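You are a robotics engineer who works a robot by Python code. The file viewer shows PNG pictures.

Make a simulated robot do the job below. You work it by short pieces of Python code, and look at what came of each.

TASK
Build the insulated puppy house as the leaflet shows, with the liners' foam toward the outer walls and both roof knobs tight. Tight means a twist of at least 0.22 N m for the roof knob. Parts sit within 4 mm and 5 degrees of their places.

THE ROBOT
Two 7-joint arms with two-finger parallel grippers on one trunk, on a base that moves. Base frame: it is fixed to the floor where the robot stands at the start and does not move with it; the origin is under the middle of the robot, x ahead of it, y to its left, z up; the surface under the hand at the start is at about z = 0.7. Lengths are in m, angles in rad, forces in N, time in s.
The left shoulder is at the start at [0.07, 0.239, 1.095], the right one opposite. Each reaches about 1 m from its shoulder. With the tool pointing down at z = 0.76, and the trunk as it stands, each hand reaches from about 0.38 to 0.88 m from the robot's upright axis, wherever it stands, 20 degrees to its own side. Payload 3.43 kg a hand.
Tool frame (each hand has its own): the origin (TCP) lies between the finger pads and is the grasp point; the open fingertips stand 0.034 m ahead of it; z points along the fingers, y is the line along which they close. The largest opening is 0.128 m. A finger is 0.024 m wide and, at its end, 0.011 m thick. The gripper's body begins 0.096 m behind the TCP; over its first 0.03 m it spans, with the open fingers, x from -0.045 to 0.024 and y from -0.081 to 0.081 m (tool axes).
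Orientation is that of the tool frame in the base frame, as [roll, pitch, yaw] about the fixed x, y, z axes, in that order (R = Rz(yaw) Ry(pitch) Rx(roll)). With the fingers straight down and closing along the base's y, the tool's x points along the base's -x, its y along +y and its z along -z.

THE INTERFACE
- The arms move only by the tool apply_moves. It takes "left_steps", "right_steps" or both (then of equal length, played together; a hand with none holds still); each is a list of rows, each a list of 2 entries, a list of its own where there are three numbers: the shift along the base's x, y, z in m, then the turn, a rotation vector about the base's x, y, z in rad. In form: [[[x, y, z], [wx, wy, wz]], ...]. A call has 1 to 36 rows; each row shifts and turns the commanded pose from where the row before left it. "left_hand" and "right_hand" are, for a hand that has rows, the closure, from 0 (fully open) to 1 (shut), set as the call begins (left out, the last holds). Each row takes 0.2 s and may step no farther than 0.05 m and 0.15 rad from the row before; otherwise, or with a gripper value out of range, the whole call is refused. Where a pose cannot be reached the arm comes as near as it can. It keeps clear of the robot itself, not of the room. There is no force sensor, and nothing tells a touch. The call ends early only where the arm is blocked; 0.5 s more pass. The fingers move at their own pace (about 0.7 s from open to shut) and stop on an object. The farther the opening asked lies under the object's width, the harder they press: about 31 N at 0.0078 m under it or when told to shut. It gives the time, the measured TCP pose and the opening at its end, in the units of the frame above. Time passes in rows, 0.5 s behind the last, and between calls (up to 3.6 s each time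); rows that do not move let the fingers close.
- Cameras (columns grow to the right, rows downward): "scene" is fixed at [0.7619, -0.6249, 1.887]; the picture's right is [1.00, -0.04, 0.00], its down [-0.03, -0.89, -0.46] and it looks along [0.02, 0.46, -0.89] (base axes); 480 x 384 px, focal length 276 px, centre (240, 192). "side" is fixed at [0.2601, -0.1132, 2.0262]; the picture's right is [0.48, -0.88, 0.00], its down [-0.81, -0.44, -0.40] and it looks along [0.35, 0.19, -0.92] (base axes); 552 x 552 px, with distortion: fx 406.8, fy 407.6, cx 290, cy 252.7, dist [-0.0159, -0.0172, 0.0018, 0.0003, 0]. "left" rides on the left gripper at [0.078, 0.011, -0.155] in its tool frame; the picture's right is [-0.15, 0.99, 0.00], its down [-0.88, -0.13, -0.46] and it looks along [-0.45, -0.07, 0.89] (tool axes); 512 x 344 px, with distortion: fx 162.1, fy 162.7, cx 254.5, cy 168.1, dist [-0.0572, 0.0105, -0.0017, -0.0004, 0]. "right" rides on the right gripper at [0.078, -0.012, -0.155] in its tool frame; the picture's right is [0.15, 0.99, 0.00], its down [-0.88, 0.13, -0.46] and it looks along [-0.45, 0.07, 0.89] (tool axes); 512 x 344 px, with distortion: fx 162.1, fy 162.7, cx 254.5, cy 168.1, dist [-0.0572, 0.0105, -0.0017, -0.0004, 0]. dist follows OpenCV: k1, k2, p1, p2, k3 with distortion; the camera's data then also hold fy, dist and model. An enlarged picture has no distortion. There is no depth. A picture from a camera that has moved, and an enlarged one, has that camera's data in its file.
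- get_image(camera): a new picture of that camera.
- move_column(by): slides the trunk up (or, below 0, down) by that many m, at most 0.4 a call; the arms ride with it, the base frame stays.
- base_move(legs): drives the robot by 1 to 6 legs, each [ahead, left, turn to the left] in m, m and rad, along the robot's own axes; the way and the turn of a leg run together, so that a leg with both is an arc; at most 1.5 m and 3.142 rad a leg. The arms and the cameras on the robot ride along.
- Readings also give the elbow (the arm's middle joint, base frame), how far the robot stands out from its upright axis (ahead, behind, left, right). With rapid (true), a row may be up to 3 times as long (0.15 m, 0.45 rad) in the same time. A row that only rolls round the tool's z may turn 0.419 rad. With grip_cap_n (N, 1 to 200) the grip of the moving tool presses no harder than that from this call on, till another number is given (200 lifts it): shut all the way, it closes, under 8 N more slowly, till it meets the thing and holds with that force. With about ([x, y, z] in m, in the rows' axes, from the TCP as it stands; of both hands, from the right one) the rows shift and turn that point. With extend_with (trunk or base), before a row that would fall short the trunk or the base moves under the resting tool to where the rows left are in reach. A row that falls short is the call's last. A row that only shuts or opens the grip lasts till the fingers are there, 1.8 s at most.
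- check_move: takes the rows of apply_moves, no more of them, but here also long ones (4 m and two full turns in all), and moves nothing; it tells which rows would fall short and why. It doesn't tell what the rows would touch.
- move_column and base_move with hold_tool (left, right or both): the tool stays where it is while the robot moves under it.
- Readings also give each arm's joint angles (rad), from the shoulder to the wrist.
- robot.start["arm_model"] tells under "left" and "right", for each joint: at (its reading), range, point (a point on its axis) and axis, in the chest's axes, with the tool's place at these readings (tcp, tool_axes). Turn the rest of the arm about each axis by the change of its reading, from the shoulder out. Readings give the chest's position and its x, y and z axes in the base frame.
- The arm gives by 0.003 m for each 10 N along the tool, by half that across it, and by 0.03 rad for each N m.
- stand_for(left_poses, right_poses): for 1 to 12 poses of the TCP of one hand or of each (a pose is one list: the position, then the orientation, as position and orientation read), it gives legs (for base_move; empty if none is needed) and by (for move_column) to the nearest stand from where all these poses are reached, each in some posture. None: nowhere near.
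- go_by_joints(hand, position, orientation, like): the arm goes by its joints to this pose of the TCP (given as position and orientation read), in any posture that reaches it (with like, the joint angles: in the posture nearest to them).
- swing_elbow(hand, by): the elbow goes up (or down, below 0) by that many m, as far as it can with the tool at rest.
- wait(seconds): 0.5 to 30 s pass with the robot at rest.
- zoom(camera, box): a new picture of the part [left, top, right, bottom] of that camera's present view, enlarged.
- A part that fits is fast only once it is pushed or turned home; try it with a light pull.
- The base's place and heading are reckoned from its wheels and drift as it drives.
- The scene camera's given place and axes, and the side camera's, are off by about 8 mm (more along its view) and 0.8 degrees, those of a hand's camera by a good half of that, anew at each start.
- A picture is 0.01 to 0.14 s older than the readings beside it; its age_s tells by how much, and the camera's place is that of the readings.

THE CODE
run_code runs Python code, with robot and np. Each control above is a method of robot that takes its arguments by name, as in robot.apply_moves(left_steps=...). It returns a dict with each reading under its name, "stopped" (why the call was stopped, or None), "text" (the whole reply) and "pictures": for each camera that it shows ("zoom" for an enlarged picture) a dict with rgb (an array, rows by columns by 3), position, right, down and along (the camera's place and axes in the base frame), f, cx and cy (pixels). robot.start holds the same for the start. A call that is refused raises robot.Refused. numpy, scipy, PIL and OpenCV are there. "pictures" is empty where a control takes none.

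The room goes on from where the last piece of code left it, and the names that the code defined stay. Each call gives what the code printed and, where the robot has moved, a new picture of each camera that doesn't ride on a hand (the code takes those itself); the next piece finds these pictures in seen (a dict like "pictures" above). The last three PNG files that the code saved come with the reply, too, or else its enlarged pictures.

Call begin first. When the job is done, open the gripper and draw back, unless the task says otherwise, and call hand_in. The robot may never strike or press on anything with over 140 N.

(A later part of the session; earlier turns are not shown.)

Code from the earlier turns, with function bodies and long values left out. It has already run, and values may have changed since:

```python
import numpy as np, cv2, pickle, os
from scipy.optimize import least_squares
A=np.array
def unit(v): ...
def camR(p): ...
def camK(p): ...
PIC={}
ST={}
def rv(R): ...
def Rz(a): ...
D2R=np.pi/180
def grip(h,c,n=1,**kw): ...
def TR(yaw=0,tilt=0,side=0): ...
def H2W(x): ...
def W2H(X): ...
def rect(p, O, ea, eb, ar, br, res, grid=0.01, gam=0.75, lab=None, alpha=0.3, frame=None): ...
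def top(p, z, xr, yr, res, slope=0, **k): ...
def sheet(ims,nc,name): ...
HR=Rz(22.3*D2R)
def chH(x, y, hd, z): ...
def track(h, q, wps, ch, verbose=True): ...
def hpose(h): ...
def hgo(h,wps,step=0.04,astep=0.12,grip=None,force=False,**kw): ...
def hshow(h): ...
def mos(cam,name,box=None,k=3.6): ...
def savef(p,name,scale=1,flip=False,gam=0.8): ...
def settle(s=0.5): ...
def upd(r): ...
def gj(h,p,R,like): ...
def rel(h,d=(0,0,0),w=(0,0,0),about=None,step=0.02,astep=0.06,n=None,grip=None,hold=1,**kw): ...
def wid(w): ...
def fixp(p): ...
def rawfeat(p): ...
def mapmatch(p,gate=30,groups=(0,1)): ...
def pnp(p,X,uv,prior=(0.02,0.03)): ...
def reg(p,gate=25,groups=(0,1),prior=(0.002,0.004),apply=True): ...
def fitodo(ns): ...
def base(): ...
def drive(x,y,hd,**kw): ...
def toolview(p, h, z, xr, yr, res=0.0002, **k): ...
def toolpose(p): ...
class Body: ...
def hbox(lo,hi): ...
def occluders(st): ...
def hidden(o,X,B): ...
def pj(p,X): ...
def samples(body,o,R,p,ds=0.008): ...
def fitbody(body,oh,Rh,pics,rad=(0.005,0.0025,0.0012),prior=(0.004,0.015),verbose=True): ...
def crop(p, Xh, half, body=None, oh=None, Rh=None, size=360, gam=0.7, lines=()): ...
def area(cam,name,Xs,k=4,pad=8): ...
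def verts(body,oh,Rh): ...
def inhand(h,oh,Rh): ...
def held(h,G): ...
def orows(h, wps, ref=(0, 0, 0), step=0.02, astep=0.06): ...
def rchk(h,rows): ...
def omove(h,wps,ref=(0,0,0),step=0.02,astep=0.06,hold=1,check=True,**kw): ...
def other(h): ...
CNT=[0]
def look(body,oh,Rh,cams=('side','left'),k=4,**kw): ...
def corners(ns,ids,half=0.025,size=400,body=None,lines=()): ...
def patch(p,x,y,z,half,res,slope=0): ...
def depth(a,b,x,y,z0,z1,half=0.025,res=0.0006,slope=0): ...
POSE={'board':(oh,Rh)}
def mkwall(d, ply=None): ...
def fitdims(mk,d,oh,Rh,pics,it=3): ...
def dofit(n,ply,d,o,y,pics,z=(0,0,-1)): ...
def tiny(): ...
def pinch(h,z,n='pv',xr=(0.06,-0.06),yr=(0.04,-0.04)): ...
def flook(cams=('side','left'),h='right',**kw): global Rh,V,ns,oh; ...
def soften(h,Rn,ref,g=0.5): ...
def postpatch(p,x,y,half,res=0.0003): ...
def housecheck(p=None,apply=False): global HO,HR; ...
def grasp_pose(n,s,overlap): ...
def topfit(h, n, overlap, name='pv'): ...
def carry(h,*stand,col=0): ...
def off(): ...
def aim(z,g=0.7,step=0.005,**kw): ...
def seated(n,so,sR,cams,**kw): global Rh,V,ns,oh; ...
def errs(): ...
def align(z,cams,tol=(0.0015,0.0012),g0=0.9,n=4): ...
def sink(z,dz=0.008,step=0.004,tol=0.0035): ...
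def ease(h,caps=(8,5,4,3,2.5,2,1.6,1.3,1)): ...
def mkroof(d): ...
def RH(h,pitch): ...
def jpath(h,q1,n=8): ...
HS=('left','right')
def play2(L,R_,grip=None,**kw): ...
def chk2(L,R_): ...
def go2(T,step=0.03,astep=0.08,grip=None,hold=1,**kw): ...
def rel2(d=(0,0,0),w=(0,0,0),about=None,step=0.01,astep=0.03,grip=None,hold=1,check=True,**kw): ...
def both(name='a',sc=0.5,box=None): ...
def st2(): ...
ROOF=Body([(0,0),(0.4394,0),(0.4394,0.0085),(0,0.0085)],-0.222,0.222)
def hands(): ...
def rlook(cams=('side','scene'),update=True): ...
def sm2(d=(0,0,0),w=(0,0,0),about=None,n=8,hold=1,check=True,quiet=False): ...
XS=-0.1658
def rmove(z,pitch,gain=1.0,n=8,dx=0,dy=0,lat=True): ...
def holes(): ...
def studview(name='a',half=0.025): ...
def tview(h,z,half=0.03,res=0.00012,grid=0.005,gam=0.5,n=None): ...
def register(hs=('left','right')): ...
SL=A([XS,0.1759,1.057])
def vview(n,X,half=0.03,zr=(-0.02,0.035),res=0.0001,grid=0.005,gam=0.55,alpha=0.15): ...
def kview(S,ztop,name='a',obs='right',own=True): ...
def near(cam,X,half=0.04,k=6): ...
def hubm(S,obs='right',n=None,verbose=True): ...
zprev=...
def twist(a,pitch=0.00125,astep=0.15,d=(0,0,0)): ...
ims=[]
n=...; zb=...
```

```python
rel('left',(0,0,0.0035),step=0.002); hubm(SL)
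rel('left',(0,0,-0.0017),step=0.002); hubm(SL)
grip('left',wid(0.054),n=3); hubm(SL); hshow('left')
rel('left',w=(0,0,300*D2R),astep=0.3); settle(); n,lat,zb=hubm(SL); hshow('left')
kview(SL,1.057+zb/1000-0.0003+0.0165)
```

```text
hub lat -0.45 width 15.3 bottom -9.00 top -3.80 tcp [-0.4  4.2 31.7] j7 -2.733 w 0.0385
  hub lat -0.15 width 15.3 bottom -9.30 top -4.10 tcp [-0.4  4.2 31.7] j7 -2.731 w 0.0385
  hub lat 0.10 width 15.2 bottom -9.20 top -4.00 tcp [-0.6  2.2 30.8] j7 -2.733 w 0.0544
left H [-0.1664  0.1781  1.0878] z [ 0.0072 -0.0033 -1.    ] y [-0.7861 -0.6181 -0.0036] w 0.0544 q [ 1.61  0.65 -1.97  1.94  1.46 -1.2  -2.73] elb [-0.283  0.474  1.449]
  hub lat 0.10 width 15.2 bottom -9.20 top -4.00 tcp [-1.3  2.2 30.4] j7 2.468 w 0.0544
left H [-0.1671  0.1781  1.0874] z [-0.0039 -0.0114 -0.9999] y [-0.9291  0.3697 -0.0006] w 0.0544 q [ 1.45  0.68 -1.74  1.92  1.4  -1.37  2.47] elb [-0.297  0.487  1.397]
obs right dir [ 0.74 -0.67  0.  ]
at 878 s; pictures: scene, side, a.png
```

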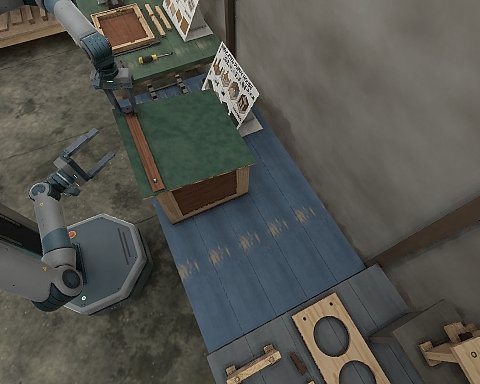

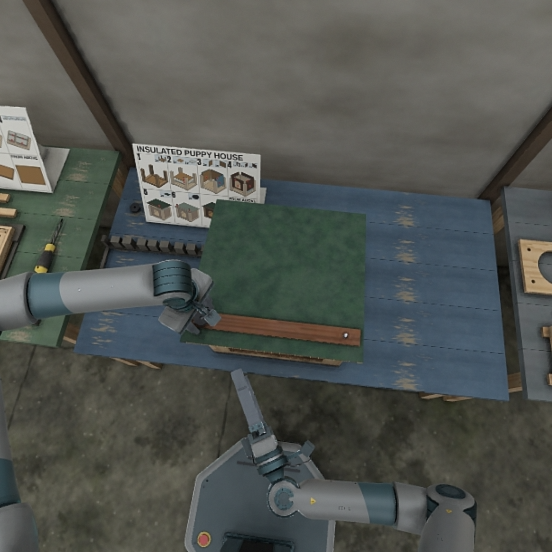

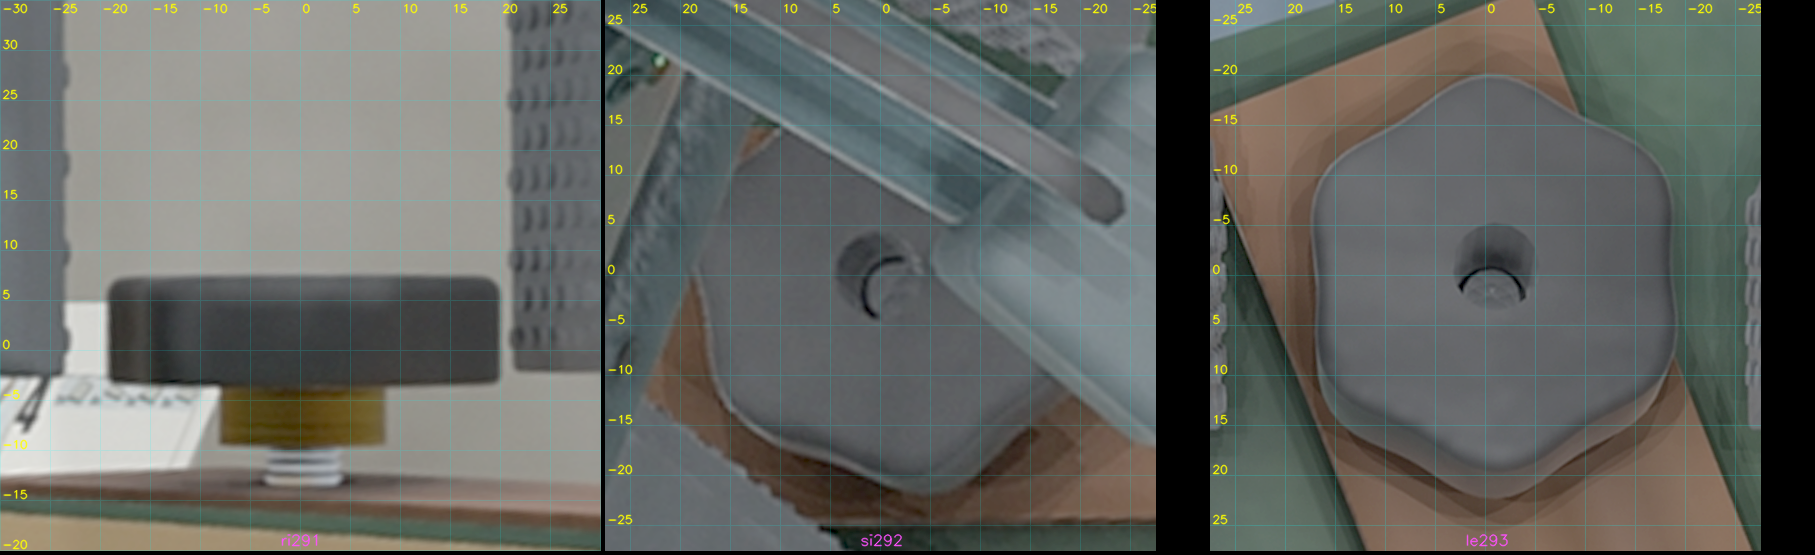

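```python
def holem(ztop,h='left'):
    # knob centre and lobe angle in the tool frame, from the hand's own camera (outline template)
    tp,tR=hpose(h); z=tp[2]-ztop; n=near(h,tp+tR[:,2]*z,half=0.035); p=PIC[n]; FO,FR=toolpose(p); res=0.0001
    M=np.stack([FR@A([0,-res,0]),FR@A([res,0,0]),FO+FR@A([-0.03,0.03,z])-A(p['position'])],1)
    im=cv2.warpPerspective(p['rgb'],camK(p)[0]@camR(p).T@M,(601,601),flags=cv2.WARP_INVERSE_MAP|cv2.INTER_CUBIC).astype(np.float32)
    return n,im
def level(h='left',gain=0.7):
    R=hpose(h)[1]; return np.cross(R[:,2],[0,0,-1.])*gain
def stroke(S,steps,cap=6,stop=0.02):
    ims=[]; grip('left',1.0,n=8,grip_cap_n=cap); n,lat,zb=hubm(S)
    for a in steps:
        e=twist(-a*D2R); n,lat,zb=hubm(S); ims.append(vview(n,S,0.03,(-0.02,0.015))[0])
        if e>stop or zb<-12.2: return False,ims,zb
    return True,ims,zb
def rewind(S,a=300,xy=None,zb=None):
    grip('left',wid(0.054),n=4,grip_cap_n=15); rel('left',w=(0,0,a*D2R),astep=0.3)
    p,R=hpose('left'); d=np.zeros(3)
    if xy is not None: d[:2]=0.6*(A(xy)-p[:2])
    if zb is not None: d[2]=0.6*(S[2]+zb/1000+0.0395-p[2])
    rel('left',d,w=level(gain=0.6)); settle(); hshow('left')
XY=A([XS+0.0000,0.1759+0.0023])
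rel('left',(0.0005,0,-0.0006),w=level()); hshow('left')
ok,ims,zb=stroke(SL,[75]*4)
if ok:
    rewind(SL,300,XY,zb); i0=tview('left',hpose('left')[0][2]-(1.057+zb/1000+0.0162),0.03,0.00017)[0]
    ok,ims,zb=stroke(SL,[75]*4)
    if ok: rewind(SL,300,XY,zb)
    sheet([i0,ims[-1],tview('left',hpose('left')[0][2]-(1.057+zb/1000+0.0162),0.03,0.00017)[0],vview(near('right',SL,0.03),SL,0.03,(-0.02,0.015))[0]],2,'a')
```

```text
left H [-0.1649  0.1794  1.0885] z [ 0.0006 -0.0002 -1.    ] y [-0.9288  0.3706 -0.0006] w 0.0544 q [ 1.45  0.68 -1.74  1.92  1.39 -1.37  2.47] elb [-0.294  0.487  1.399]
  hub lat 0.35 width 15.3 bottom -9.30 top -4.00 tcp [ 0.7  3.5 31.5] j7 2.470 w 0.0385
twist -1.309 lag mrad [-8. -2. -2.] j7 lag 3  hub lat 0.40 width 15.2 bottom -9.40 top -4.20 tcp [ 0.5  2.2 30.9] j7 1.164 w 0.0385
twist -1.309 lag mrad [-0.  3.  2.] j7 lag 4  hub lat 0.40 width 15.2 bottom -9.60 top -4.50 tcp [ 1.   2.3 30.7] j7 -0.141 w 0.0385
twist -1.309 lag mrad [-5.  4.  1.] j7 lag 8  hub lat 0.35 width 15.3 bottom -10.20 top -5.00 tcp [ 0.8  1.8 30.9] j7 -1.442 w 0.0385
twist -1.309 lag mrad [-1.  1. -2.] j7 lag 11  hub lat 0.20 width 15.2 bottom -10.30 top -4.80 tcp [ 0.7  1.5 30.6] j7 -2.740 w 0.0385
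left H [-0.1652  0.1792  1.0874] z [-0.0015  0.0006 -1.    ] y [-0.928   0.3725  0.0016] w 0.054 q [ 1.45  0.68 -1.74  1.92  1.39 -1.37  2.47] elb [-0.295  0.484  1.396]
  hub lat 0.10 width 15.4 bottom -9.50 top -5.15 tcp [ 0.4  2.4 30.4] j7 2.471 w 0.0387
twist -1.309 lag mrad [ 2. -4. -2.] j7 lag 11  hub lat 0.55 width 15.3 bottom -10.40 top -5.30 tcp [ 0.1  2.8 30.2] j7 1.173 w 0.0387
twist -1.309 lag mrad [4. 2. 4.] j7 lag 3  hub lat 0.60 width 15.4 bottom -10.70 top -5.60 tcp [ 0.6  3.1 30.1] j7 -0.133 w 0.0387
twist -1.309 lag mrad [-0.  8. -2.] j7 lag 6  hub lat 0.60 width 15.4 bottom -10.90 top -5.80 tcp [ 0.9  2.6 29.9] j7 -1.436 w 0.0387
twist -1.309 lag mrad [-1. -1.  6.] j7 lag 17  hub lat 0.15 width 15.3 bottom -11.20 top -5.60 tcp [ 0.3  2.1 29.4] j7 -2.728 w 0.0387
left H [-0.164   0.1784  1.0862] z [ 0.002   0.0035 -1.    ] y [-0.9295  0.3688 -0.0006] w 0.0535 q [ 1.45  0.67 -1.75  1.92  1.39 -1.37  2.48] elb [-0.291  0.481  1.399]
at 916 s; pictures: scene, side, a.png
```

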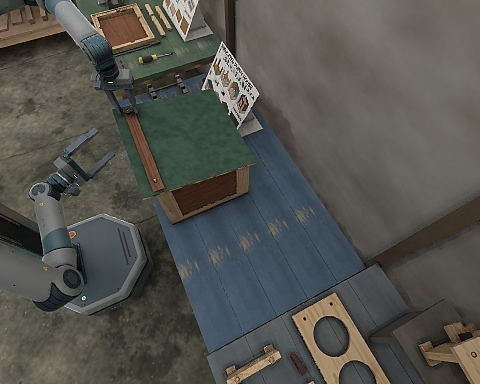

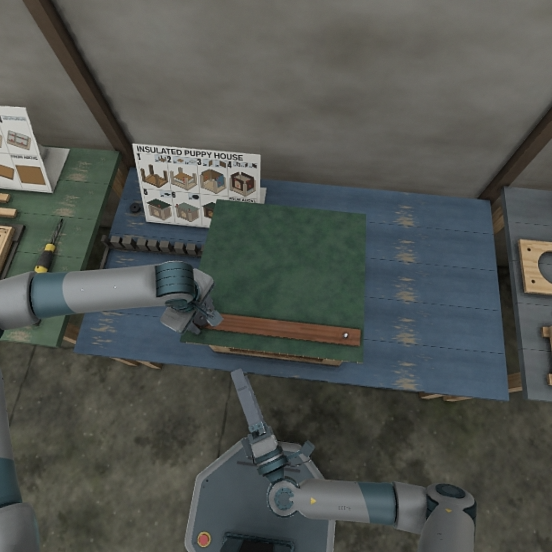

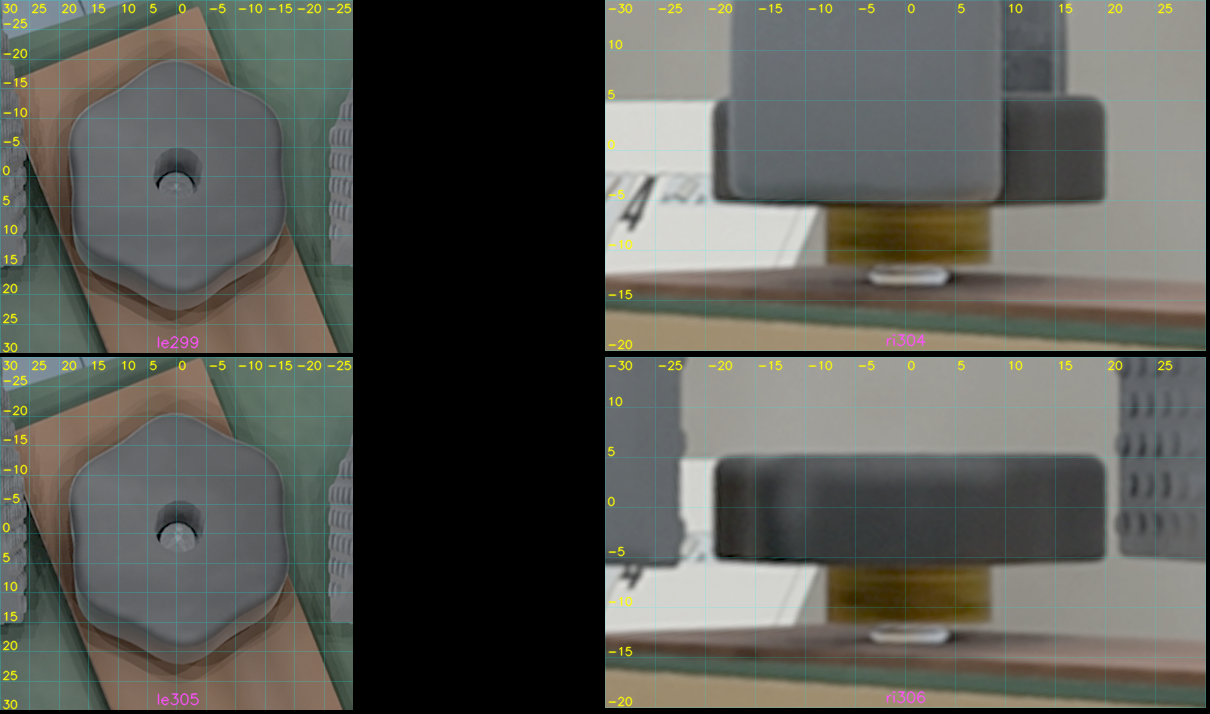

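```python
def truepose(h='left',verbose=False):
    CNT[0]+=1; n='%s%d'%(h[:2],CNT[0]); p=mos(h,n,k=3); o0,R0=POSE['roof']
    o,R=fitbody(ROOF,o0,R0,[n],rad=(0.006,0.003,0.0015,0.001),prior=(0.004,0.015),verbose=verbose)
    FO,FR=toolpose(p); tp,tR=W2H(FO),HR.T@FR; Q=R0@R.T; tp,tR=o0+Q@(tp-o),Q@tR
    if n in PIC: del PIC[n]
    return tp,tR,np.arctan2(-tR[0,1],tR[1,1])
for i in range(3):
    tp,tR,yaw=truepose(verbose=True); print(tp.round(4),tR[:,2].round(4),yaw)
R=hpose('left')[1]; print(np.arctan2(-R[0,1],R[1,1]))
ok,ims,zb=stroke(SL,[75]*4)
tp,tR,yaw=truepose(verbose=True); print(tp.round(4),tR[:,2].round(4),yaw)
if ok or zb>-12.6:
    grip('left',wid(0.054),n=4); tp,tR,yaw=truepose(verbose=True); print(tp.round(4),tR[:,2].round(4),yaw)
sheet([ims[-1],tview('left',hpose('left')[0][2]-(1.057+zb/1000+0.0162),0.03,0.00017)[0]],2,'a')
```

```text
fit [('le307', 145, 135, 0.14)] d mm [ 0.4  3.8 -1.1] mrad [-0.8 -3.7  0.7] sd [0.2 0.3 0.4 2.8 1.4 0.9]
[-0.1667  0.1745  1.0874] [-0.003   0.0061 -1.    ] 1.1921303126621439
fit [('le308', 145, 135, 0.14)] d mm [ 0.4  3.8 -1.1] mrad [-0.8 -3.7  0.7] sd [0.2 0.3 0.4 2.8 1.4 0.9]
[-0.1668  0.1745  1.0874] [-0.003   0.0061 -1.    ] 1.1921402223770725
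fit [('le309', 145, 135, 0.14)] d mm [ 0.4  3.8 -1.1] mrad [-0.7 -3.7  0.7] sd [0.2 0.3 0.4 2.8 1.4 0.9]
[-0.1667  0.1745  1.0874] [-0.003  0.006 -1.   ] 1.1921273448257286
1.1930974630864002
  hub lat 0.40 width 15.4 bottom -11.30 top -6.60 tcp [ 1.6  2.4 29.2] j7 2.480 w 0.039
twist -1.309 lag mrad [3. 6. 2.] j7 lag 2  hub lat -3.60 width 7.8 bottom -11.80 top -6.50 tcp [-0.2  3.  28.2] j7 1.173 w 0.039
twist -1.309 lag mrad [-5.  1. -0.] j7 lag 9  hub lat 0.30 width 15.4 bottom -12.20 top -6.80 tcp [ 0.1  3.4 28.5] j7 -0.127 w 0.0387
fit [('le313', 150, 131, 0.1)] d mm [-1.2  1.  -0.2] mrad [-4.2 -3.   0.2] sd [0.2 0.2 1.2 5.3 2.2 0.9]
[-0.1652  0.1759  1.0867] [-0.0069  0.0031 -1.    ] -1.4240973533113217
fit [('le314', 166, 142, 0.12)] d mm [ 0.1  1.5 -1.9] mrad [-2.9 -2.7  1.7] sd [0.2 0.1 1.1 4.6 1.9 0.8]
[-0.1658  0.1749  1.0879] [-0.0079  0.0018 -1.    ] -1.4243388522327043
at 925 s; pictures: scene, side, a.png
```

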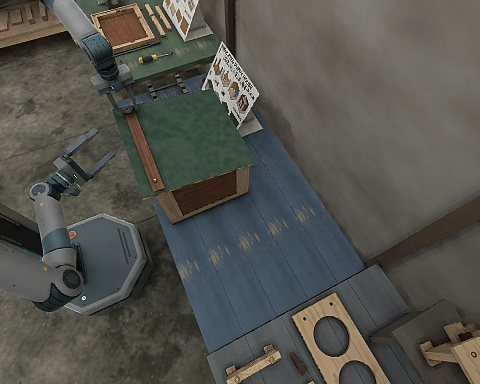

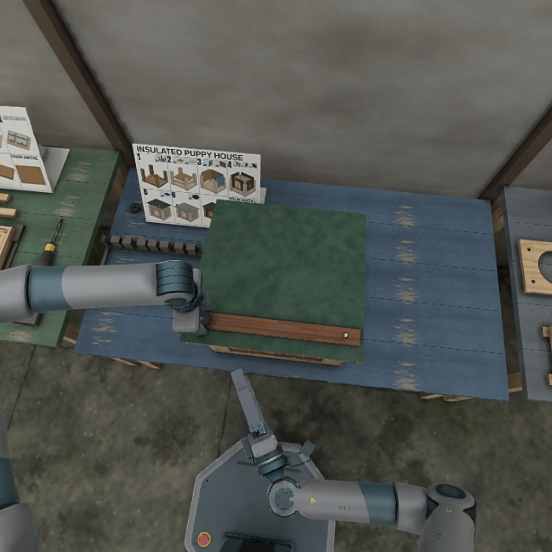

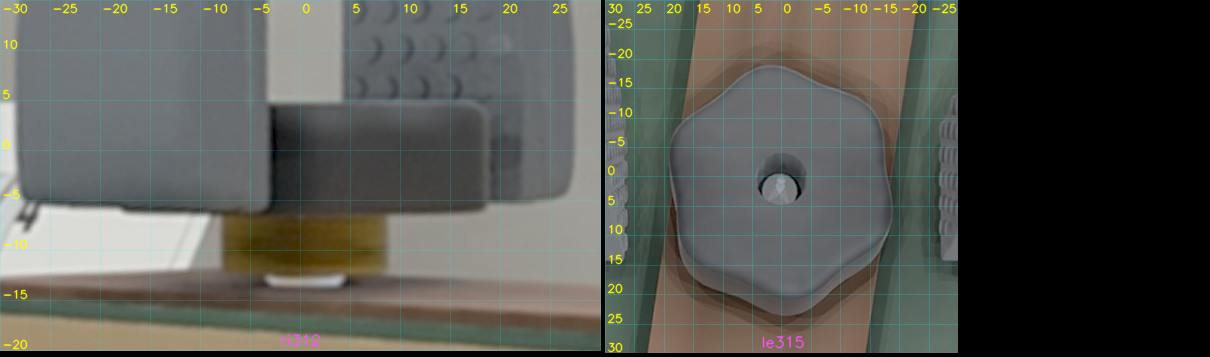

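```python
def knobm(ztop,h='left',n=None):
    tp,tR=hpose(h); z=tp[2]-ztop
    if n is None: n=near(h,tp+tR[:,2]*z,half=0.03)
    p=PIC[n]; FO,FR=toolpose(p); g=cv2.GaussianBlur(((p['rgb']/255.)**0.6*255).astype(np.float32),(0,0),0.8)
    th=np.deg2rad(np.r_[np.arange(115,246,2),np.arange(-64,65,2)]); far=abs(th)>1.5; rr=np.arange(0.0145,0.0245,0.00005)
    c=np.zeros(2); x=None
    for it in range(3):
        X=FO+np.stack([c[0]+np.outer(np.cos(th[far]),rr),c[1]+np.outer(np.sin(th[far]),rr),np.full((far.sum(),len(rr)),z+0.0012)],-1)@FR.T
        uv=pj(p,X).astype(np.float32); pf=cv2.remap(g,uv[...,0],uv[...,1],cv2.INTER_CUBIC); pf=pf/(pf.sum(2,keepdims=True)+1e-6)*300
        gr=np.linalg.norm(pf[:,6:]-pf[:,:-6],axis=2); r=rr[3:-3][gr.argmax(1)]; t=th[far]
        f=lambda x:(0.01875+0.0011*np.cos(6*(t-x[2]))+x[0]*np.cos(t)+x[1]*np.sin(t)-r)*1000
        s=min([least_squares(f,[0,0,a],loss='cauchy',f_scale=0.2) for a in(-0.35,0,0.35)],key=lambda s:s.cost); c=c+s.x[:2]
    ph=(s.x[2]+np.pi/6)%(np.pi/3)-np.pi/6
    return c*1000,ph/D2R,np.median(abs(s.fun)),n
print(knobm(1.057-0.0124+0.0165))
rel('left',w=(0,0,(150+7)*D2R),astep=0.3)
p,R=hpose('left'); tp,tR,yaw=truepose(); print(tp.round(4))
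rel('left',0.7*(A([XS,0.1759,1.057-0.0128+0.0400])-tp)*A([1,1,0.8]),w=level(gain=0.6)); settle(); hshow('left')
print(knobm(1.057-0.0124+0.0165)); print(truepose()[0].round(4))
grip('left',1.0,n=6,grip_cap_n=12)
LOG=[]; CY=[truepose()[2]]
def tstep(S,a,pitch=0.00125,n=None):
    rel('left',A([0,0,-pitch*a/360]),w=(0,0,-a*D2R),astep=0.08,n=n,hold=2); CY[0]-=a*D2R
    tp,tR,yaw=truepose(); nn,lat,zb=hubm(S,verbose=False); c,ph,rs,_=knobm(S[2]-0.013+0.0165)
    lag=((yaw-CY[0]+np.pi)%(2*np.pi)-np.pi)*1000; LOG.append((a,lag,ph,zb))
    print('step %.1f lag %.1f mrad knob %.2f deg (%.2f) c'%(a,lag,ph,rs),c.round(1),'hub',zb,'j7 %.3f'%ST['left_joint angles'][6],'w',ST['left_grip_width'],'tcp',((tp-S)*1000).round(1)); return lag,ph,nn
ims=[]; l0,p0=0,None
for i in range(8):
    lag,ph,nn=tstep(SL,30); ims.append(vview(nn,SL,0.02,(-0.018,0.0),0.0001)[0])
    if lag-l0>8 or lag>14 or (p0 is not None and abs(ph-p0)>3): break
    l0,p0=lag,ph
sheet(ims,3,'a')
```

```text
(array([-0.2843,  0.1738]), np.float64(-7.1397910248942535), np.float64(0.09539304065683991), 'le316')
[-0.167   0.1741  1.0878]
left H [-0.1642  0.1788  1.0848] z [-0.0018 -0.0006 -1.    ] y [-0.9675  0.2529  0.0016] w 0.0544 q [ 1.45  0.68 -1.74  1.92  1.39 -1.37  2.59] elb [-0.296  0.485  1.398]
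(array([-0.7939, -0.1259]), np.float64(28.927470980593935), np.float64(0.13275310624767495), 'le318')
[-0.166   0.1755  1.0858]
step 30.0 lag 4.1 mrad knob 29.83 deg (0.14) c [-0.5 -0.5] hub -12.299999999999997 j7 2.082 w 0.0385 tcp [-0.9 -0.6 30.4]
step 30.0 lag -0.4 mrad knob 29.67 deg (0.15) c [-0.4 -0.5] hub -12.200000000000003 j7 1.559 w 0.0385 tcp [-0.5  0.1 29.8]
step 30.0 lag 3.3 mrad knob 29.75 deg (0.15) c [-0.4 -0.5] hub -12.200000000000003 j7 1.037 w 0.0385 tcp [ 0.1 -0.1 31.8]
step 30.0 lag -0.7 mrad knob 29.53 deg (0.14) c [-0.3 -0.6] hub -12.299999999999997 j7 0.515 w 0.0385 tcp [ 0.9  0.5 29.7]
step 30.0 lag -2.7 mrad knob 29.18 deg (0.15) c [-0.6 -0.7] hub -12.600000000000001 j7 -0.009 w 0.0385 tcp [ 0.6 -0.  28.1]
step 30.0 lag -5.9 mrad knob 29.33 deg (0.13) c [-0.6 -0.7] hub -12.649999999999999 j7 -0.532 w 0.0385 tcp [-0.1 -0.6 27.2]
step 30.0 lag -3.8 mrad knob 28.79 deg (0.14) c [-0.5 -0.6] hub -12.899999999999999 j7 -1.051 w 0.0385 tcp [ 0.  -0.5 27.9]
step 30.0 lag -2.2 mrad knob 28.87 deg (0.15) c [-0.4 -0.6] hub -12.899999999999999 j7 -1.580 w 0.0385 tcp [-0.3 -0.3 27.2]
at 946 s; pictures: scene, side, a.png
```

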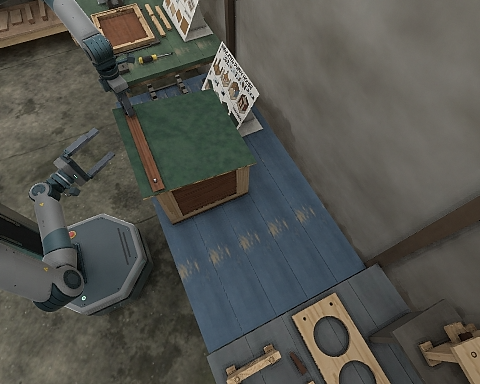

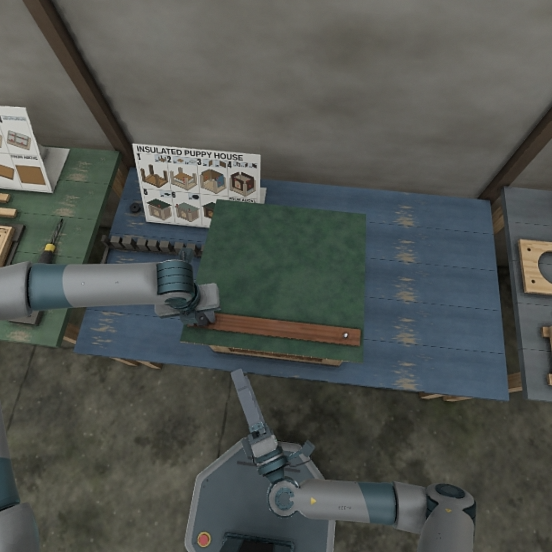

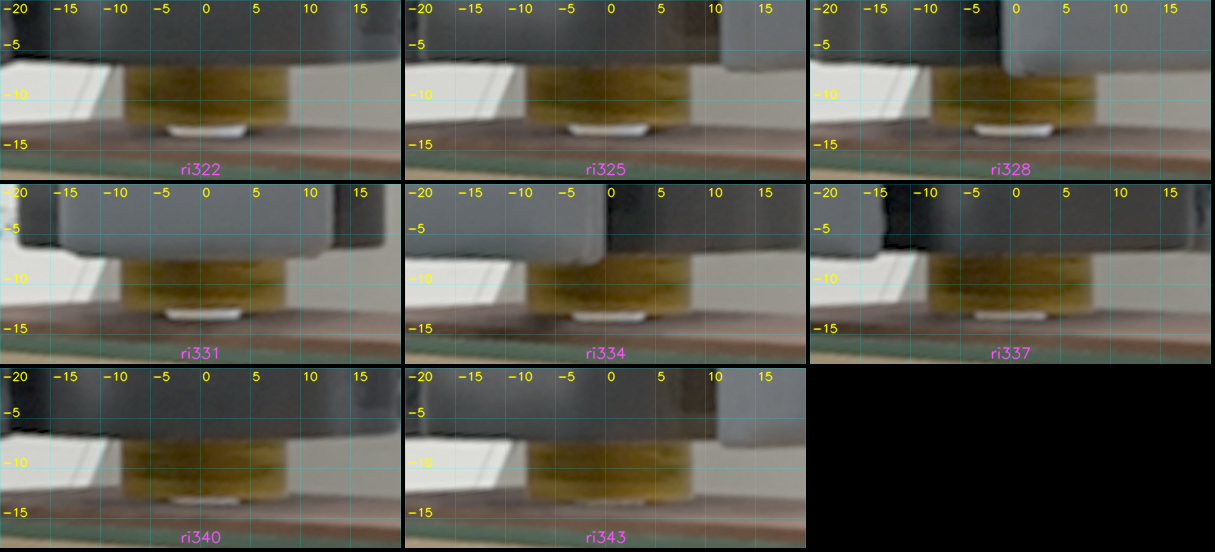

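```python
def regrip(S,a,cap,zb=-13.3):
    y0=truepose()[2]; grip('left',wid(0.054),n=4,grip_cap_n=15); y1=truepose()[2]; print('spring-back mrad %.1f'%((y0-y1)*1000))
    rel('left',w=(0,0,a*D2R),astep=0.3)
    c,ph,rs,_=knobm(S[2]+zb/1000+0.0165); p,R=hpose('left')
    d=R@A([(c[0]+0.4)/1000,(c[1]+0.6)/1000,0])*0.7; d[2]=0.7*(S[2]+zb/1000+0.0400-truepose()[0][2])
    rel('left',d,w=level(gain=0.5)+A([0,0,-ph*D2R])); settle()
    print('before grip',knobm(S[2]+zb/1000+0.0165)[:2],((truepose()[0]-S)*1000).round(1),'j7',ST['left_joint angles'][6])
    CY[0]=truepose()[2]; grip('left',1.0,n=6,grip_cap_n=cap); print('after grip lag %.1f'%((truepose()[2]-CY[0])*1000),ST['left_grip_width'])
regrip(SL,210,20)
ims=[]; l0,p0=0,None
for i in range(12):
    lag,ph,nn=tstep(SL,15); ims.append(vview(nn,SL,0.02,(-0.018,0.0),0.0001)[0])
    if lag-l0>7 or lag>10 or (p0 is not None and abs(ph-p0)>1.5): break
    l0,p0=lag,ph
sheet(ims,3,'a')
```

```text
spring-back mrad 1.5
before grip (array([ 0.0346, -0.8919]), np.float64(-0.32101888614008167)) [-1.2 -0.2 28.1] j7 2.08
after grip lag 0.1 0.0385
step 15.0 lag 6.9 mrad knob -0.22 deg (0.09) c [ 0.3 -0.5] hub -12.899999999999999 j7 1.829 w 0.0385 tcp [-0.9 -0.3 27.9]
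step 15.0 lag 3.5 mrad knob -0.25 deg (0.07) c [ 0.3 -0.5] hub -13.0 j7 1.567 w 0.0385 tcp [-0.5  0.  27.7]
step 15.0 lag 5.6 mrad knob 0.01 deg (0.10) c [ 0.4 -0.5] hub -13.100000000000001 j7 1.307 w 0.0385 tcp [-0.3 -0.2 28.7]
step 15.0 lag 9.0 mrad knob -0.26 deg (0.13) c [ 0.5 -0.5] hub -13.200000000000003 j7 1.051 w 0.0385 tcp [ 0.1  0.  29. ]
step 15.0 lag -0.4 mrad knob -0.33 deg (0.09) c [ 0.5 -0.5] hub -13.399999999999999 j7 0.787 w 0.0385 tcp [ 1.5  0.5 27.4]
step 15.0 lag 3.0 mrad knob -0.30 deg (0.08) c [ 0.5 -0.5] hub -13.200000000000003 j7 0.527 w 0.0385 tcp [ 0.8  0.5 26.8]
step 15.0 lag 3.0 mrad knob -0.27 deg (0.11) c [ 0.5 -0.5] hub -13.399999999999999 j7 0.269 w 0.0385 tcp [ 0.2 -0.2 26.7]
step 15.0 lag 1.2 mrad knob -0.21 deg (0.10) c [ 0.4 -0.5] hub -13.299999999999997 j7 0.005 w 0.0385 tcp [ 0.5 -0.1 25.8]
step 15.0 lag 4.9 mrad knob -0.14 deg (0.11) c [ 0.3 -0.5] hub -13.399999999999999 j7 -0.251 w 0.0385 tcp [ 0.3 -0.3 25.5]
step 15.0 lag 3.8 mrad knob -0.41 deg (0.10) c [ 0.4 -0.5] hub -13.299999999999997 j7 -0.513 w 0.0385 tcp [-0.2 -0.8 25.1]
step 15.0 lag 9.0 mrad knob -0.37 deg (0.10) c [ 0.4 -0.5] hub -13.299999999999997 j7 -0.771 w 0.0385 tcp [-0.2 -0.4 25.5]
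step 15.0 lag 8.3 mrad knob -0.50 deg (0.08) c [ 0.5 -0.5] hub -13.299999999999997 j7 -1.031 w 0.0385 tcp [-0.2 -0.6 25.9]
at 969 s; pictures: scene, side, a.png
```

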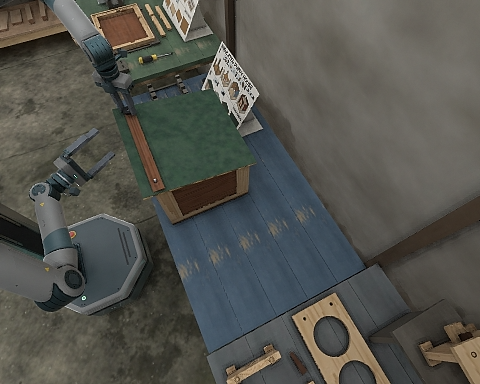

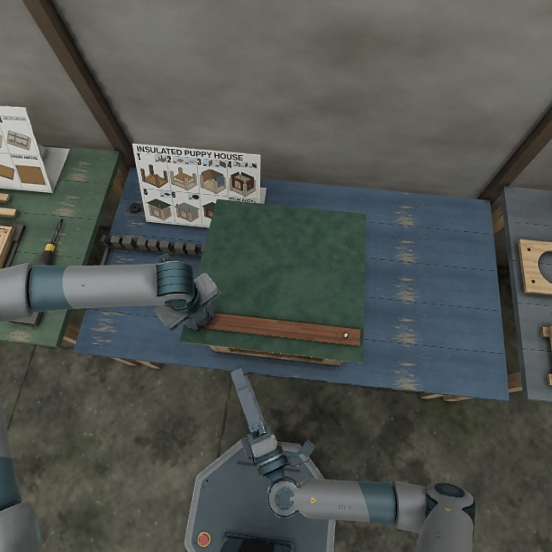

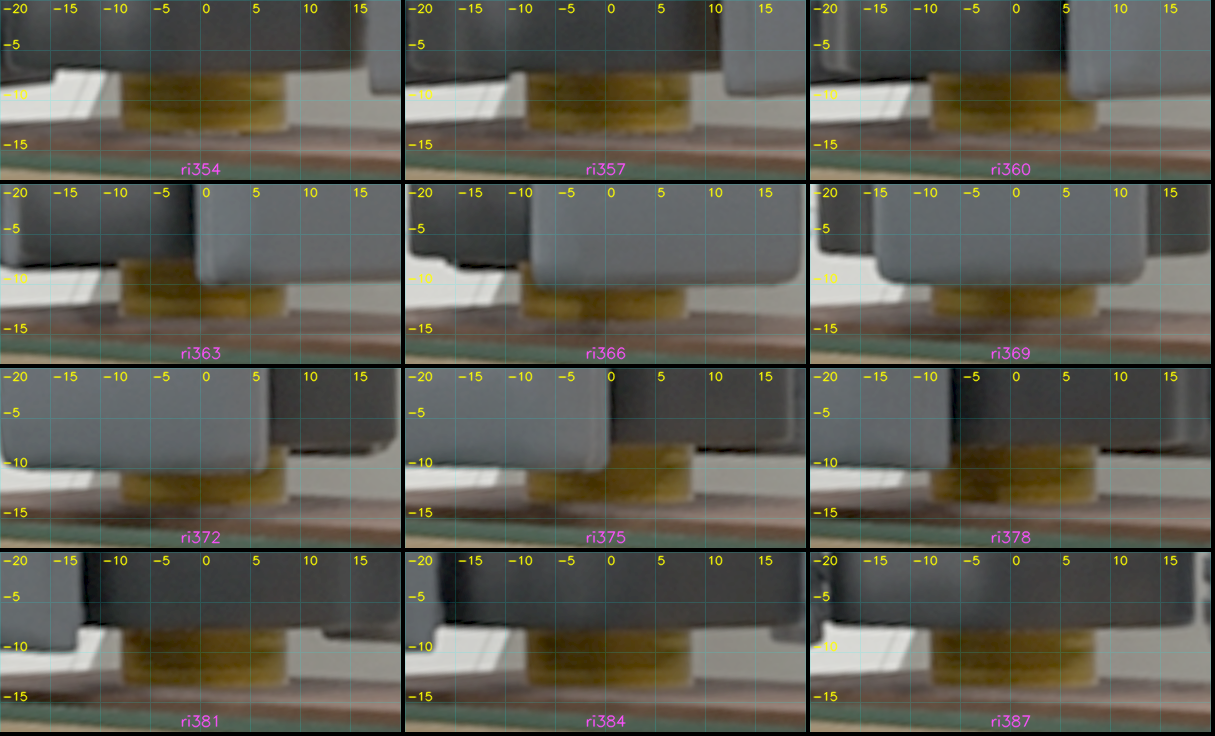

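```python
ims=[]; l0,p0=8.3,-0.5
for i in range(8):
    lag,ph,nn=tstep(SL,8); ims.append(vview(nn,SL,0.02,(-0.018,0.0),0.0001)[0])
    if lag>15 or abs(ph-p0)>1.0: break
    l0,p0=lag,ph
sheet(ims,3,'a')
```

```text
step 8.0 lag 12.9 mrad knob -1.56 deg (0.09) c [ 0.2 -0.5] hub -13.399999999999999 j7 -1.178 w 0.0385 tcp [-0.1 -0.3 25.4]
at 970 s; pictures: scene, side, a.png
```

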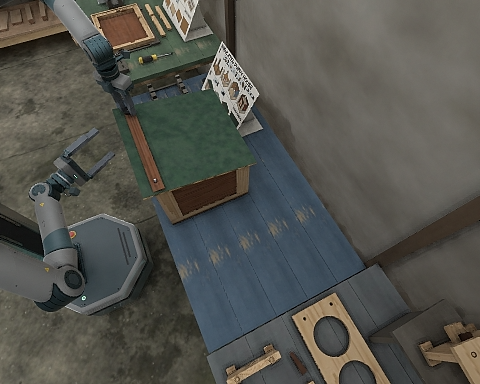

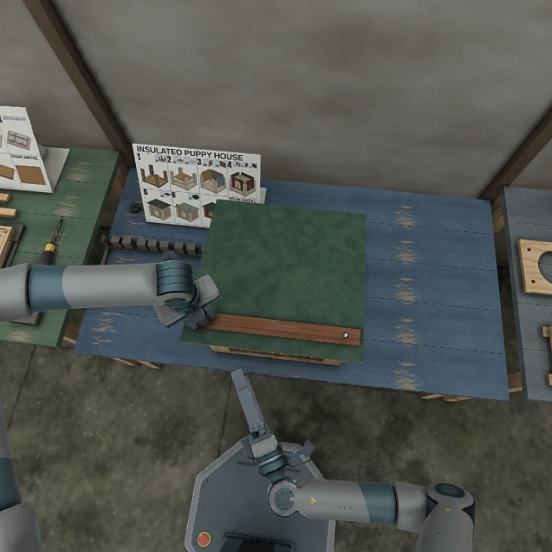

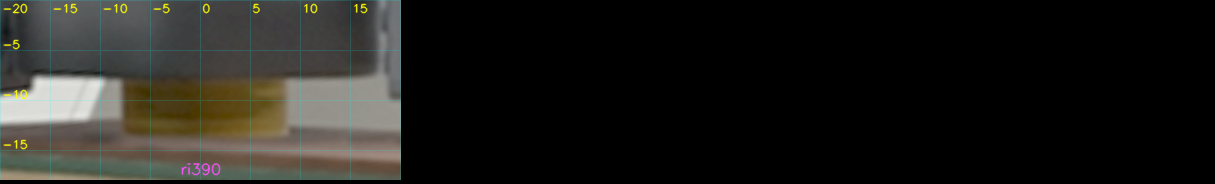

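```python
def state(S):
    tp,tR,yaw=truepose(); c,ph,rs,_=knobm(S[2]-0.013+0.0165); print('  t %.1f yaw %.4f lag %.1f knob rel %.2f abs %.2f j7 %.3f w %.4f'%(ST['time'],yaw,((yaw-CY[0]+np.pi)%(2*np.pi)-np.pi)*1000,ph,yaw/D2R-ph,ST['left_joint angles'][6],ST['left_grip_width'])); return yaw,ph
settle(); state(SL)
grip('left',1.0,n=2,grip_cap_n=31); state(SL)
tstep(SL,4); y0,p0=state(SL)
grip('left',wid(0.046),n=2); y1,p1=state(SL); print('spring-back mrad %.1f -> %.2f Nm'%((y0-y1)*1000,(y0-y1)/0.03))
tiny()
```

```text
t 970.8 yaw -2.4728 lag 8.2 knob rel -1.52 abs -140.16 j7 -1.182 w 0.0385
  t 971.3 yaw -2.4750 lag 6.0 knob rel -1.44 abs -140.36 j7 -1.180 w 0.0379
step 4.0 lag 9.8 mrad knob -1.54 deg (0.08) c [ 0.2 -0.5] hub -13.299999999999997 j7 -1.246 w 0.0379 tcp [-0.3 -0.4 24.6]
  t 972.0 yaw -2.5410 lag 9.8 knob rel -1.56 abs -144.03 j7 -1.246 w 0.0379
  t 972.8 yaw -2.5543 lag -3.5 knob rel -2.15 abs -144.20 j7 -1.258 w 0.0459
spring-back mrad 13.3 -> 0.44 Nm
at 973 s; pictures: scene, side, t.png
```

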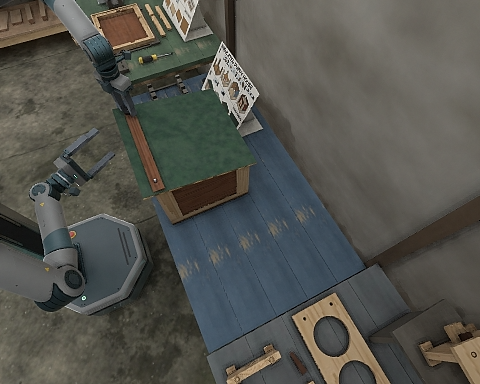

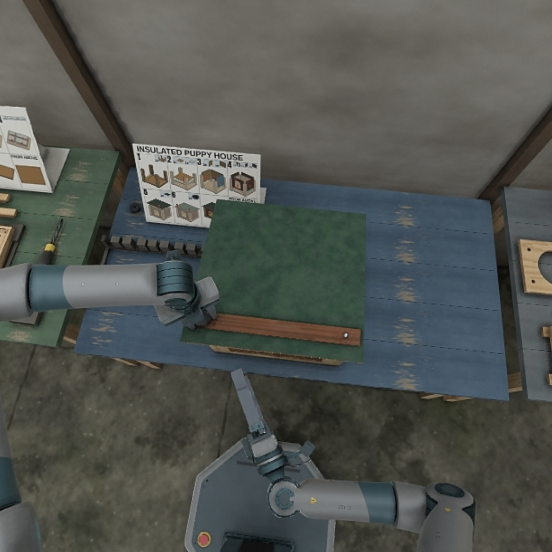

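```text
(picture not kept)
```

```python
y,p=state(SL); CY[0]=y
grip('left',1.0,n=6,grip_cap_n=31); state(SL)
tstep(SL,3); y0,p0=state(SL)
grip('left',wid(0.046),n=2); y1,p1=state(SL); print('spring-back mrad %.1f -> %.2f Nm'%((y0-y1)*1000,(y0-y1)/0.03))
n=near('right',SL,0.03); sheet([vview(n,SL,0.03,(-0.03,0.015))[0]],1,'a')
```

```text
t 972.8 yaw -2.5542 lag -3.4 knob rel -2.12 abs -144.22 j7 -1.258 w 0.0459
  t 974.4 yaw -2.5542 lag -0.1 knob rel -2.15 abs -144.20 j7 -1.258 w 0.0383
step 3.0 lag 17.4 mrad knob -2.10 deg (0.09) c [ 0.4 -0.5] hub -13.299999999999997 j7 -1.293 w 0.0383 tcp [-0.4 -0.5 25. ]
  t 975.1 yaw -2.5892 lag 17.3 knob rel -2.13 abs -146.22 j7 -1.293 w 0.0383
  t 975.9 yaw -2.6000 lag 6.5 knob rel -2.49 abs -146.48 j7 -1.306 w 0.0458
spring-back mrad 10.8 -> 0.36 Nm
at 976 s; pictures: scene, side, a.png
```

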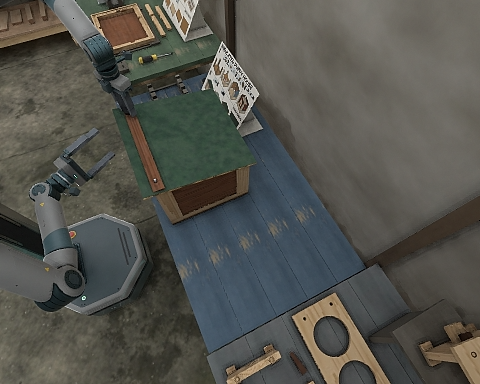

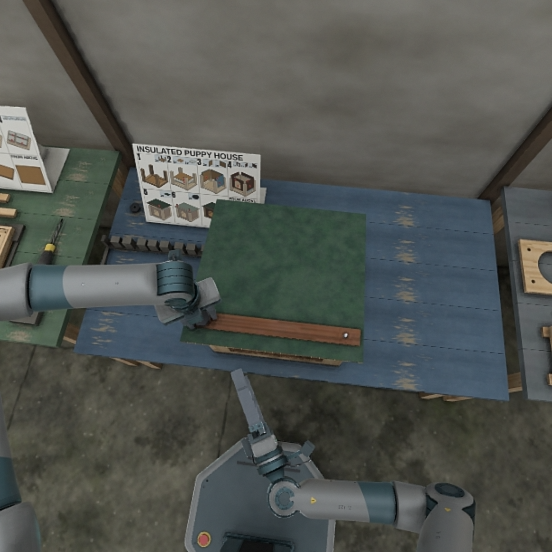

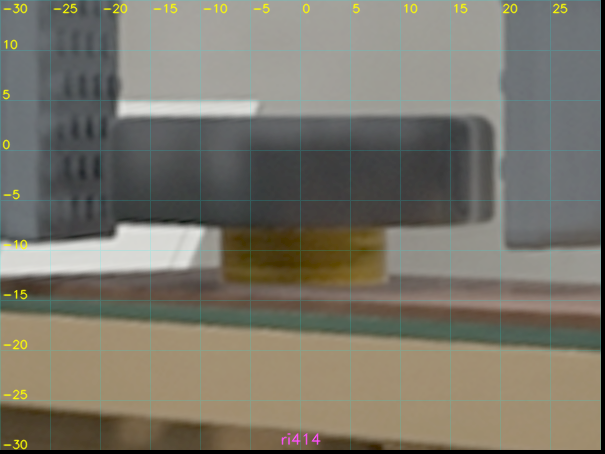

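```python
def probe(S,cap,a):
    y,p=state(S); CY[0]=y; k0=y/D2R-p
    grip('left',1.0,n=8,grip_cap_n=cap)
    rel('left',w=(0,0,-a*D2R),astep=0.05,hold=0); CY[0]-=a*D2R; y0,p0=state(S)
    grip('left',wid(0.046),n=3,grip_cap_n=31); y1,p1=state(S); print('cap',cap,'asked',a,'knob turned %.2f'%((k0-(y1/D2R-p1)+30)%60-30),'spring-back mrad %.1f -> %.2f Nm'%((y0-y1)*1000,(y0-y1)/0.03))
probe(SL,31,8)
probe(SL,8,6)
tiny()
```

```text
t 975.9 yaw -2.6001 lag 6.5 knob rel -2.49 abs -146.48 j7 -1.306 w 0.0458
  t 979.0 yaw -2.7270 lag 12.7 knob rel -2.57 abs -153.68 j7 -1.435 w 0.0378
  t 980.0 yaw -2.7400 lag -0.3 knob rel -3.00 abs -153.99 j7 -1.440 w 0.0461
cap 31 asked 8 knob turned 7.51 spring-back mrad 13.0 -> 0.43 Nm
  t 980.0 yaw -2.7400 lag -0.3 knob rel -2.92 abs -154.07 j7 -1.440 w 0.0461
  t 983.4 yaw -2.8340 lag 10.7 knob rel -7.94 abs -154.43 j7 -1.536 w 0.0383
  t 984.5 yaw -2.8437 lag 1.0 knob rel -8.72 abs -154.21 j7 -1.546 w 0.0462
cap 8 asked 6 knob turned 0.14 spring-back mrad 9.7 -> 0.32 Nm
at 985 s; pictures: scene, side, t.png
```

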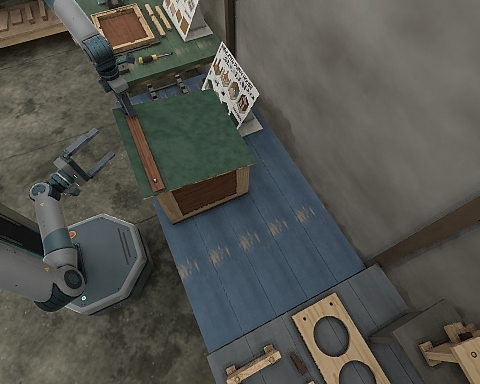

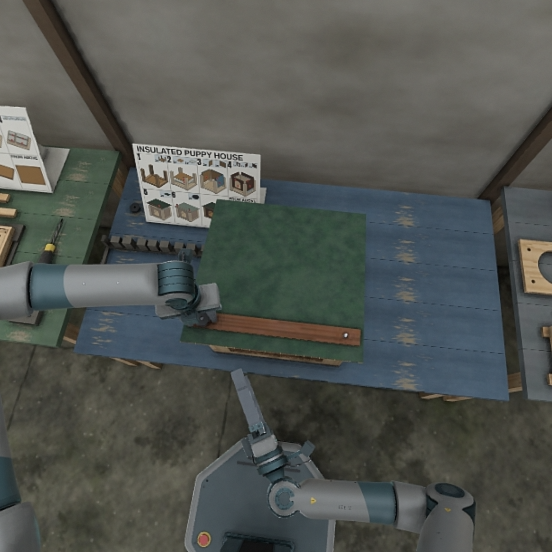

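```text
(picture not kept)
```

```python
grip('left',wid(0.056),n=2); rel('left',(0,0,0.07),step=0.015)
p,R=hpose('left'); hgo('left',[(p,TR(-100,0)),((-0.18,0.30,1.22),TR(-40,0))],astep=0.14); hshow('left')
SK1=near('side',SL,0.04)
wpb=[((-0.38,-0.2,1.08),Rz(0.1)@RH('right',0)),((-0.42,-0.45,1.12),Rz(-0.4)@RH('right',0)),((-0.394,-0.689,1.173),Rz(-1.0)@RH('right',0))]
hgo('right',wpb); hshow('right'); OBSP=None
oh,Rh,ns=look(ROOF,*POSE['roof'],('side','scene'),rad=(0.004,0.0025,0.0012)); print(oh.round(4),rv(Rh).round(4))
for st in [(-0.48,0.22,-30,1.3),(-0.47,0.25,-25,1.28),(-0.5,0.25,-30,1.28)]:
    print(st)
    track('left',A([1.5,1.0,-1.7,1.9,1.6,-1.4,0.3]),[((0.1,0.45,1.12),TR(-68,0)),((0.27,0.60,1.02),TR(-68,0)),((0.2926,0.5914,0.85),TR(-68,0)),((0.2926,0.5914,0.739),TR(-68,0))],chH(*st))
sheet([crop(SK1,SL,0.04,size=500)],1,'a')
```

```text
left H [-0.1796  0.3003  1.2205] z [-0.0023 -0.0028 -1.    ] y [ 0.642   0.7667 -0.0036] w 0.0562 q [ 1.87  0.95 -1.92  2.02  1.68 -1.4   0.35] elb [-0.379  0.569  1.511]
right H [-0.3913 -0.6918  1.173 ] z [ 0.5448 -0.8386 -0.0012] y [ 0.0027  0.0032 -1.    ] w 0.128 q [ 0.08  1.64 -1.21  2.27 -0.53 -1.89  0.89] elb [-0.645 -0.671  1.439]
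fit [('si428', 405, 348, 0.18), ('sc429', 404, 393, 0.21)] d mm [ 0.4  0.  -0. ] mrad [-0.   0.1 -0.3] sd [0.1 0.1 0.2 0.6 0.6 0.3]
[-0.2262 -0.0002  1.0369] [0.0005 0.1397 0.0002]
(-0.48, 0.22, -30, 1.3)
   [0.1  0.45 1.12] e 0.0000 [ 1.72  1.57 -1.56  2.22  1.68 -1.71 -0.  ] elb [-0.06  0.75  1.31]
   [0.27 0.6  1.02] e 0.0000 [ 1.41  1.52 -1.52  1.5   1.57 -1.46 -0.68] elb [-0.04  0.73  1.29]
   [0.293 0.591 0.85 ] e 0.0000 [ 1.09  1.33 -1.58  1.25  1.62 -1.09 -0.76] elb [0.01 0.69 1.24]
   [0.293 0.591 0.739] e 0.0000 [ 0.89  1.16 -1.55  1.    1.69 -0.92 -0.87] elb [0.03 0.64 1.18]
(-0.47, 0.25, -25, 1.28)
   [0.1  0.45 1.12] e 0.0000 [ 1.79  1.36 -1.59  2.2   1.73 -1.7   0.1 ] elb [-0.02  0.76  1.31]
   [0.27 0.6  1.02] e 0.0000 [ 1.52  1.37 -1.58  1.54  1.56 -1.51 -0.58] elb [-0.03  0.76  1.28]
   [0.293 0.591 0.85 ] e 0.0000 [ 1.19  1.22 -1.6   1.32  1.54 -1.18 -0.65] elb [0.01 0.72 1.22]
   [0.293 0.591 0.739] e 0.0000 [ 0.99  1.08 -1.57  1.09  1.56 -1.   -0.74] elb [0.02 0.68 1.16]
(-0.5, 0.25, -30, 1.28)
   [0.1  0.45 1.12] e 0.0000 [ 1.77  1.47 -1.57  2.16  1.71 -1.73  0.04] elb [-0.04  0.75  1.3 ]
   [0.27 0.6  1.02] e 0.0000 [ 1.49  1.45 -1.55  1.46  1.57 -1.51 -0.65] elb [-0.04  0.74  1.28]
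   [0.293 0.591 0.85 ] e 0.0000 [ 1.16  1.28 -1.58  1.23  1.6  -1.16 -0.72] elb [0.   0.7  1.22]
   [0.293 0.591 0.739] e 0.0000 [ 0.95  1.13 -1.55  0.99  1.65 -0.98 -0.83] elb [0.02 0.66 1.16]
at 996 s; pictures: scene, side, a.png
```

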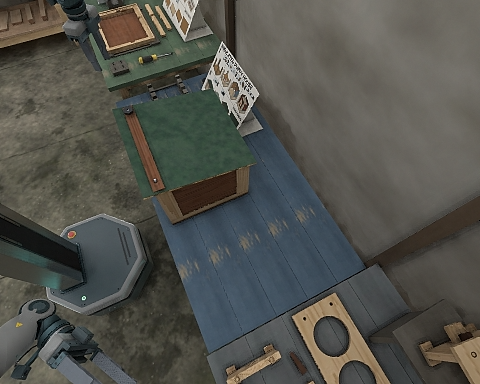

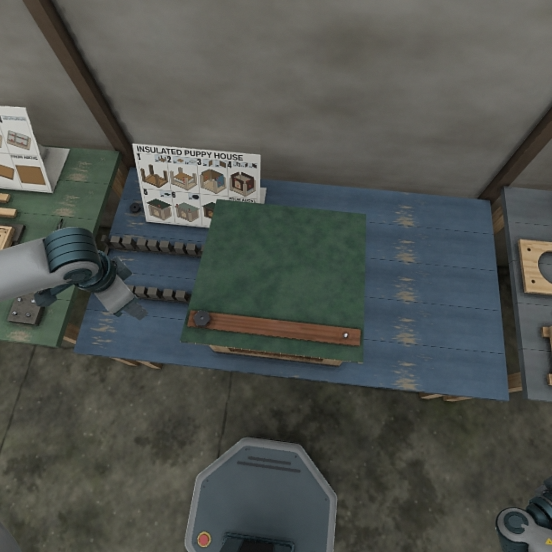

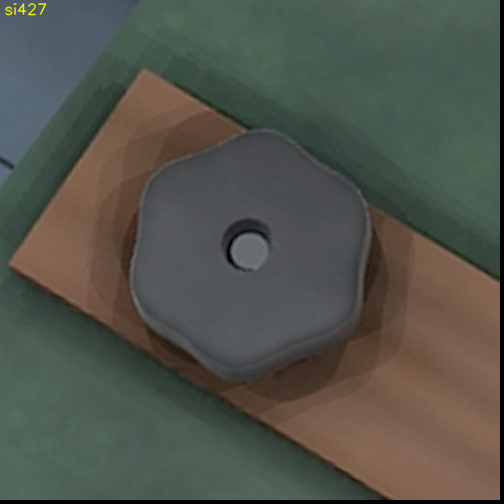

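```python
drive(-0.50,0.25,-29); 
hgo('left',[((0.08,0.47,1.22),TR(-68,0))])
upd(robot.move_column(by=-0.13)); settle()
ok=register(('left',))
for h in HS: hshow(h)
hgo('left',[((0.24,0.60,1.04),TR(-68,0))]); settle(); hshow('left')
p=mos('left','k2a'); savef('k2a','a',0.6,True)
# leaflet's left edge and the knob from the side view
sheet([rect('S1',[0.246,0,0.701],[0,1,0],unit(A([0.149,0,0.266])),(0.60,0.48),(0.32,-0.01),0.0005),rect('k2a',[0.246,0,0.701],[0,1,0],unit(A([0.149,0,0.266])),(0.60,0.48),(0.32,-0.01),0.0005),top('k2a',0.7171,(0.2,0.42),(0.5,0.7),0.0004)],3,'b')
```

```text
base [ -0.498   0.25  -29.822] None
reg le430 n 375 inl [(0, 301, 375), (1, 0, 0)] d mm [-0. -0.  0.] mrad [0. 0. 0.] sd [0.3 0.2 0.1 0.2 0.6 0.3]
odo [ 0.001 -0.004  0.   ] res [[ 0.   0.   1.6  0.1  0.1 -0. ]]
base [ -0.5     0.248 -29.346]
left H [0.0793 0.4732 1.0886] z [ 0.0029  0.0023 -1.    ] y [0.9245 0.3811 0.0036] w 0.0562 q [ 1.92  1.54 -1.89  2.23  1.6  -1.59  0.02] elb [-0.072  0.774  1.319]
right H [-0.5516 -0.5172  1.0467] z [ 0.0694 -0.9976 -0.0012] y [ 0.0049  0.0015 -1.    ] w 0.128 q [ 0.06  1.64 -1.19  2.26 -0.53 -1.88  0.89] elb [-0.76  -0.376  1.312]
left H [0.2412 0.5961 1.039 ] z [-0.0035  0.0018 -1.    ] y [ 0.9287  0.3709 -0.0026] w 0.0562 q [ 1.75  1.48 -1.88  1.57  1.59 -1.45 -0.58] elb [-0.05   0.754  1.318]
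at 1008 s; pictures: scene, side, a.png, b.png
```

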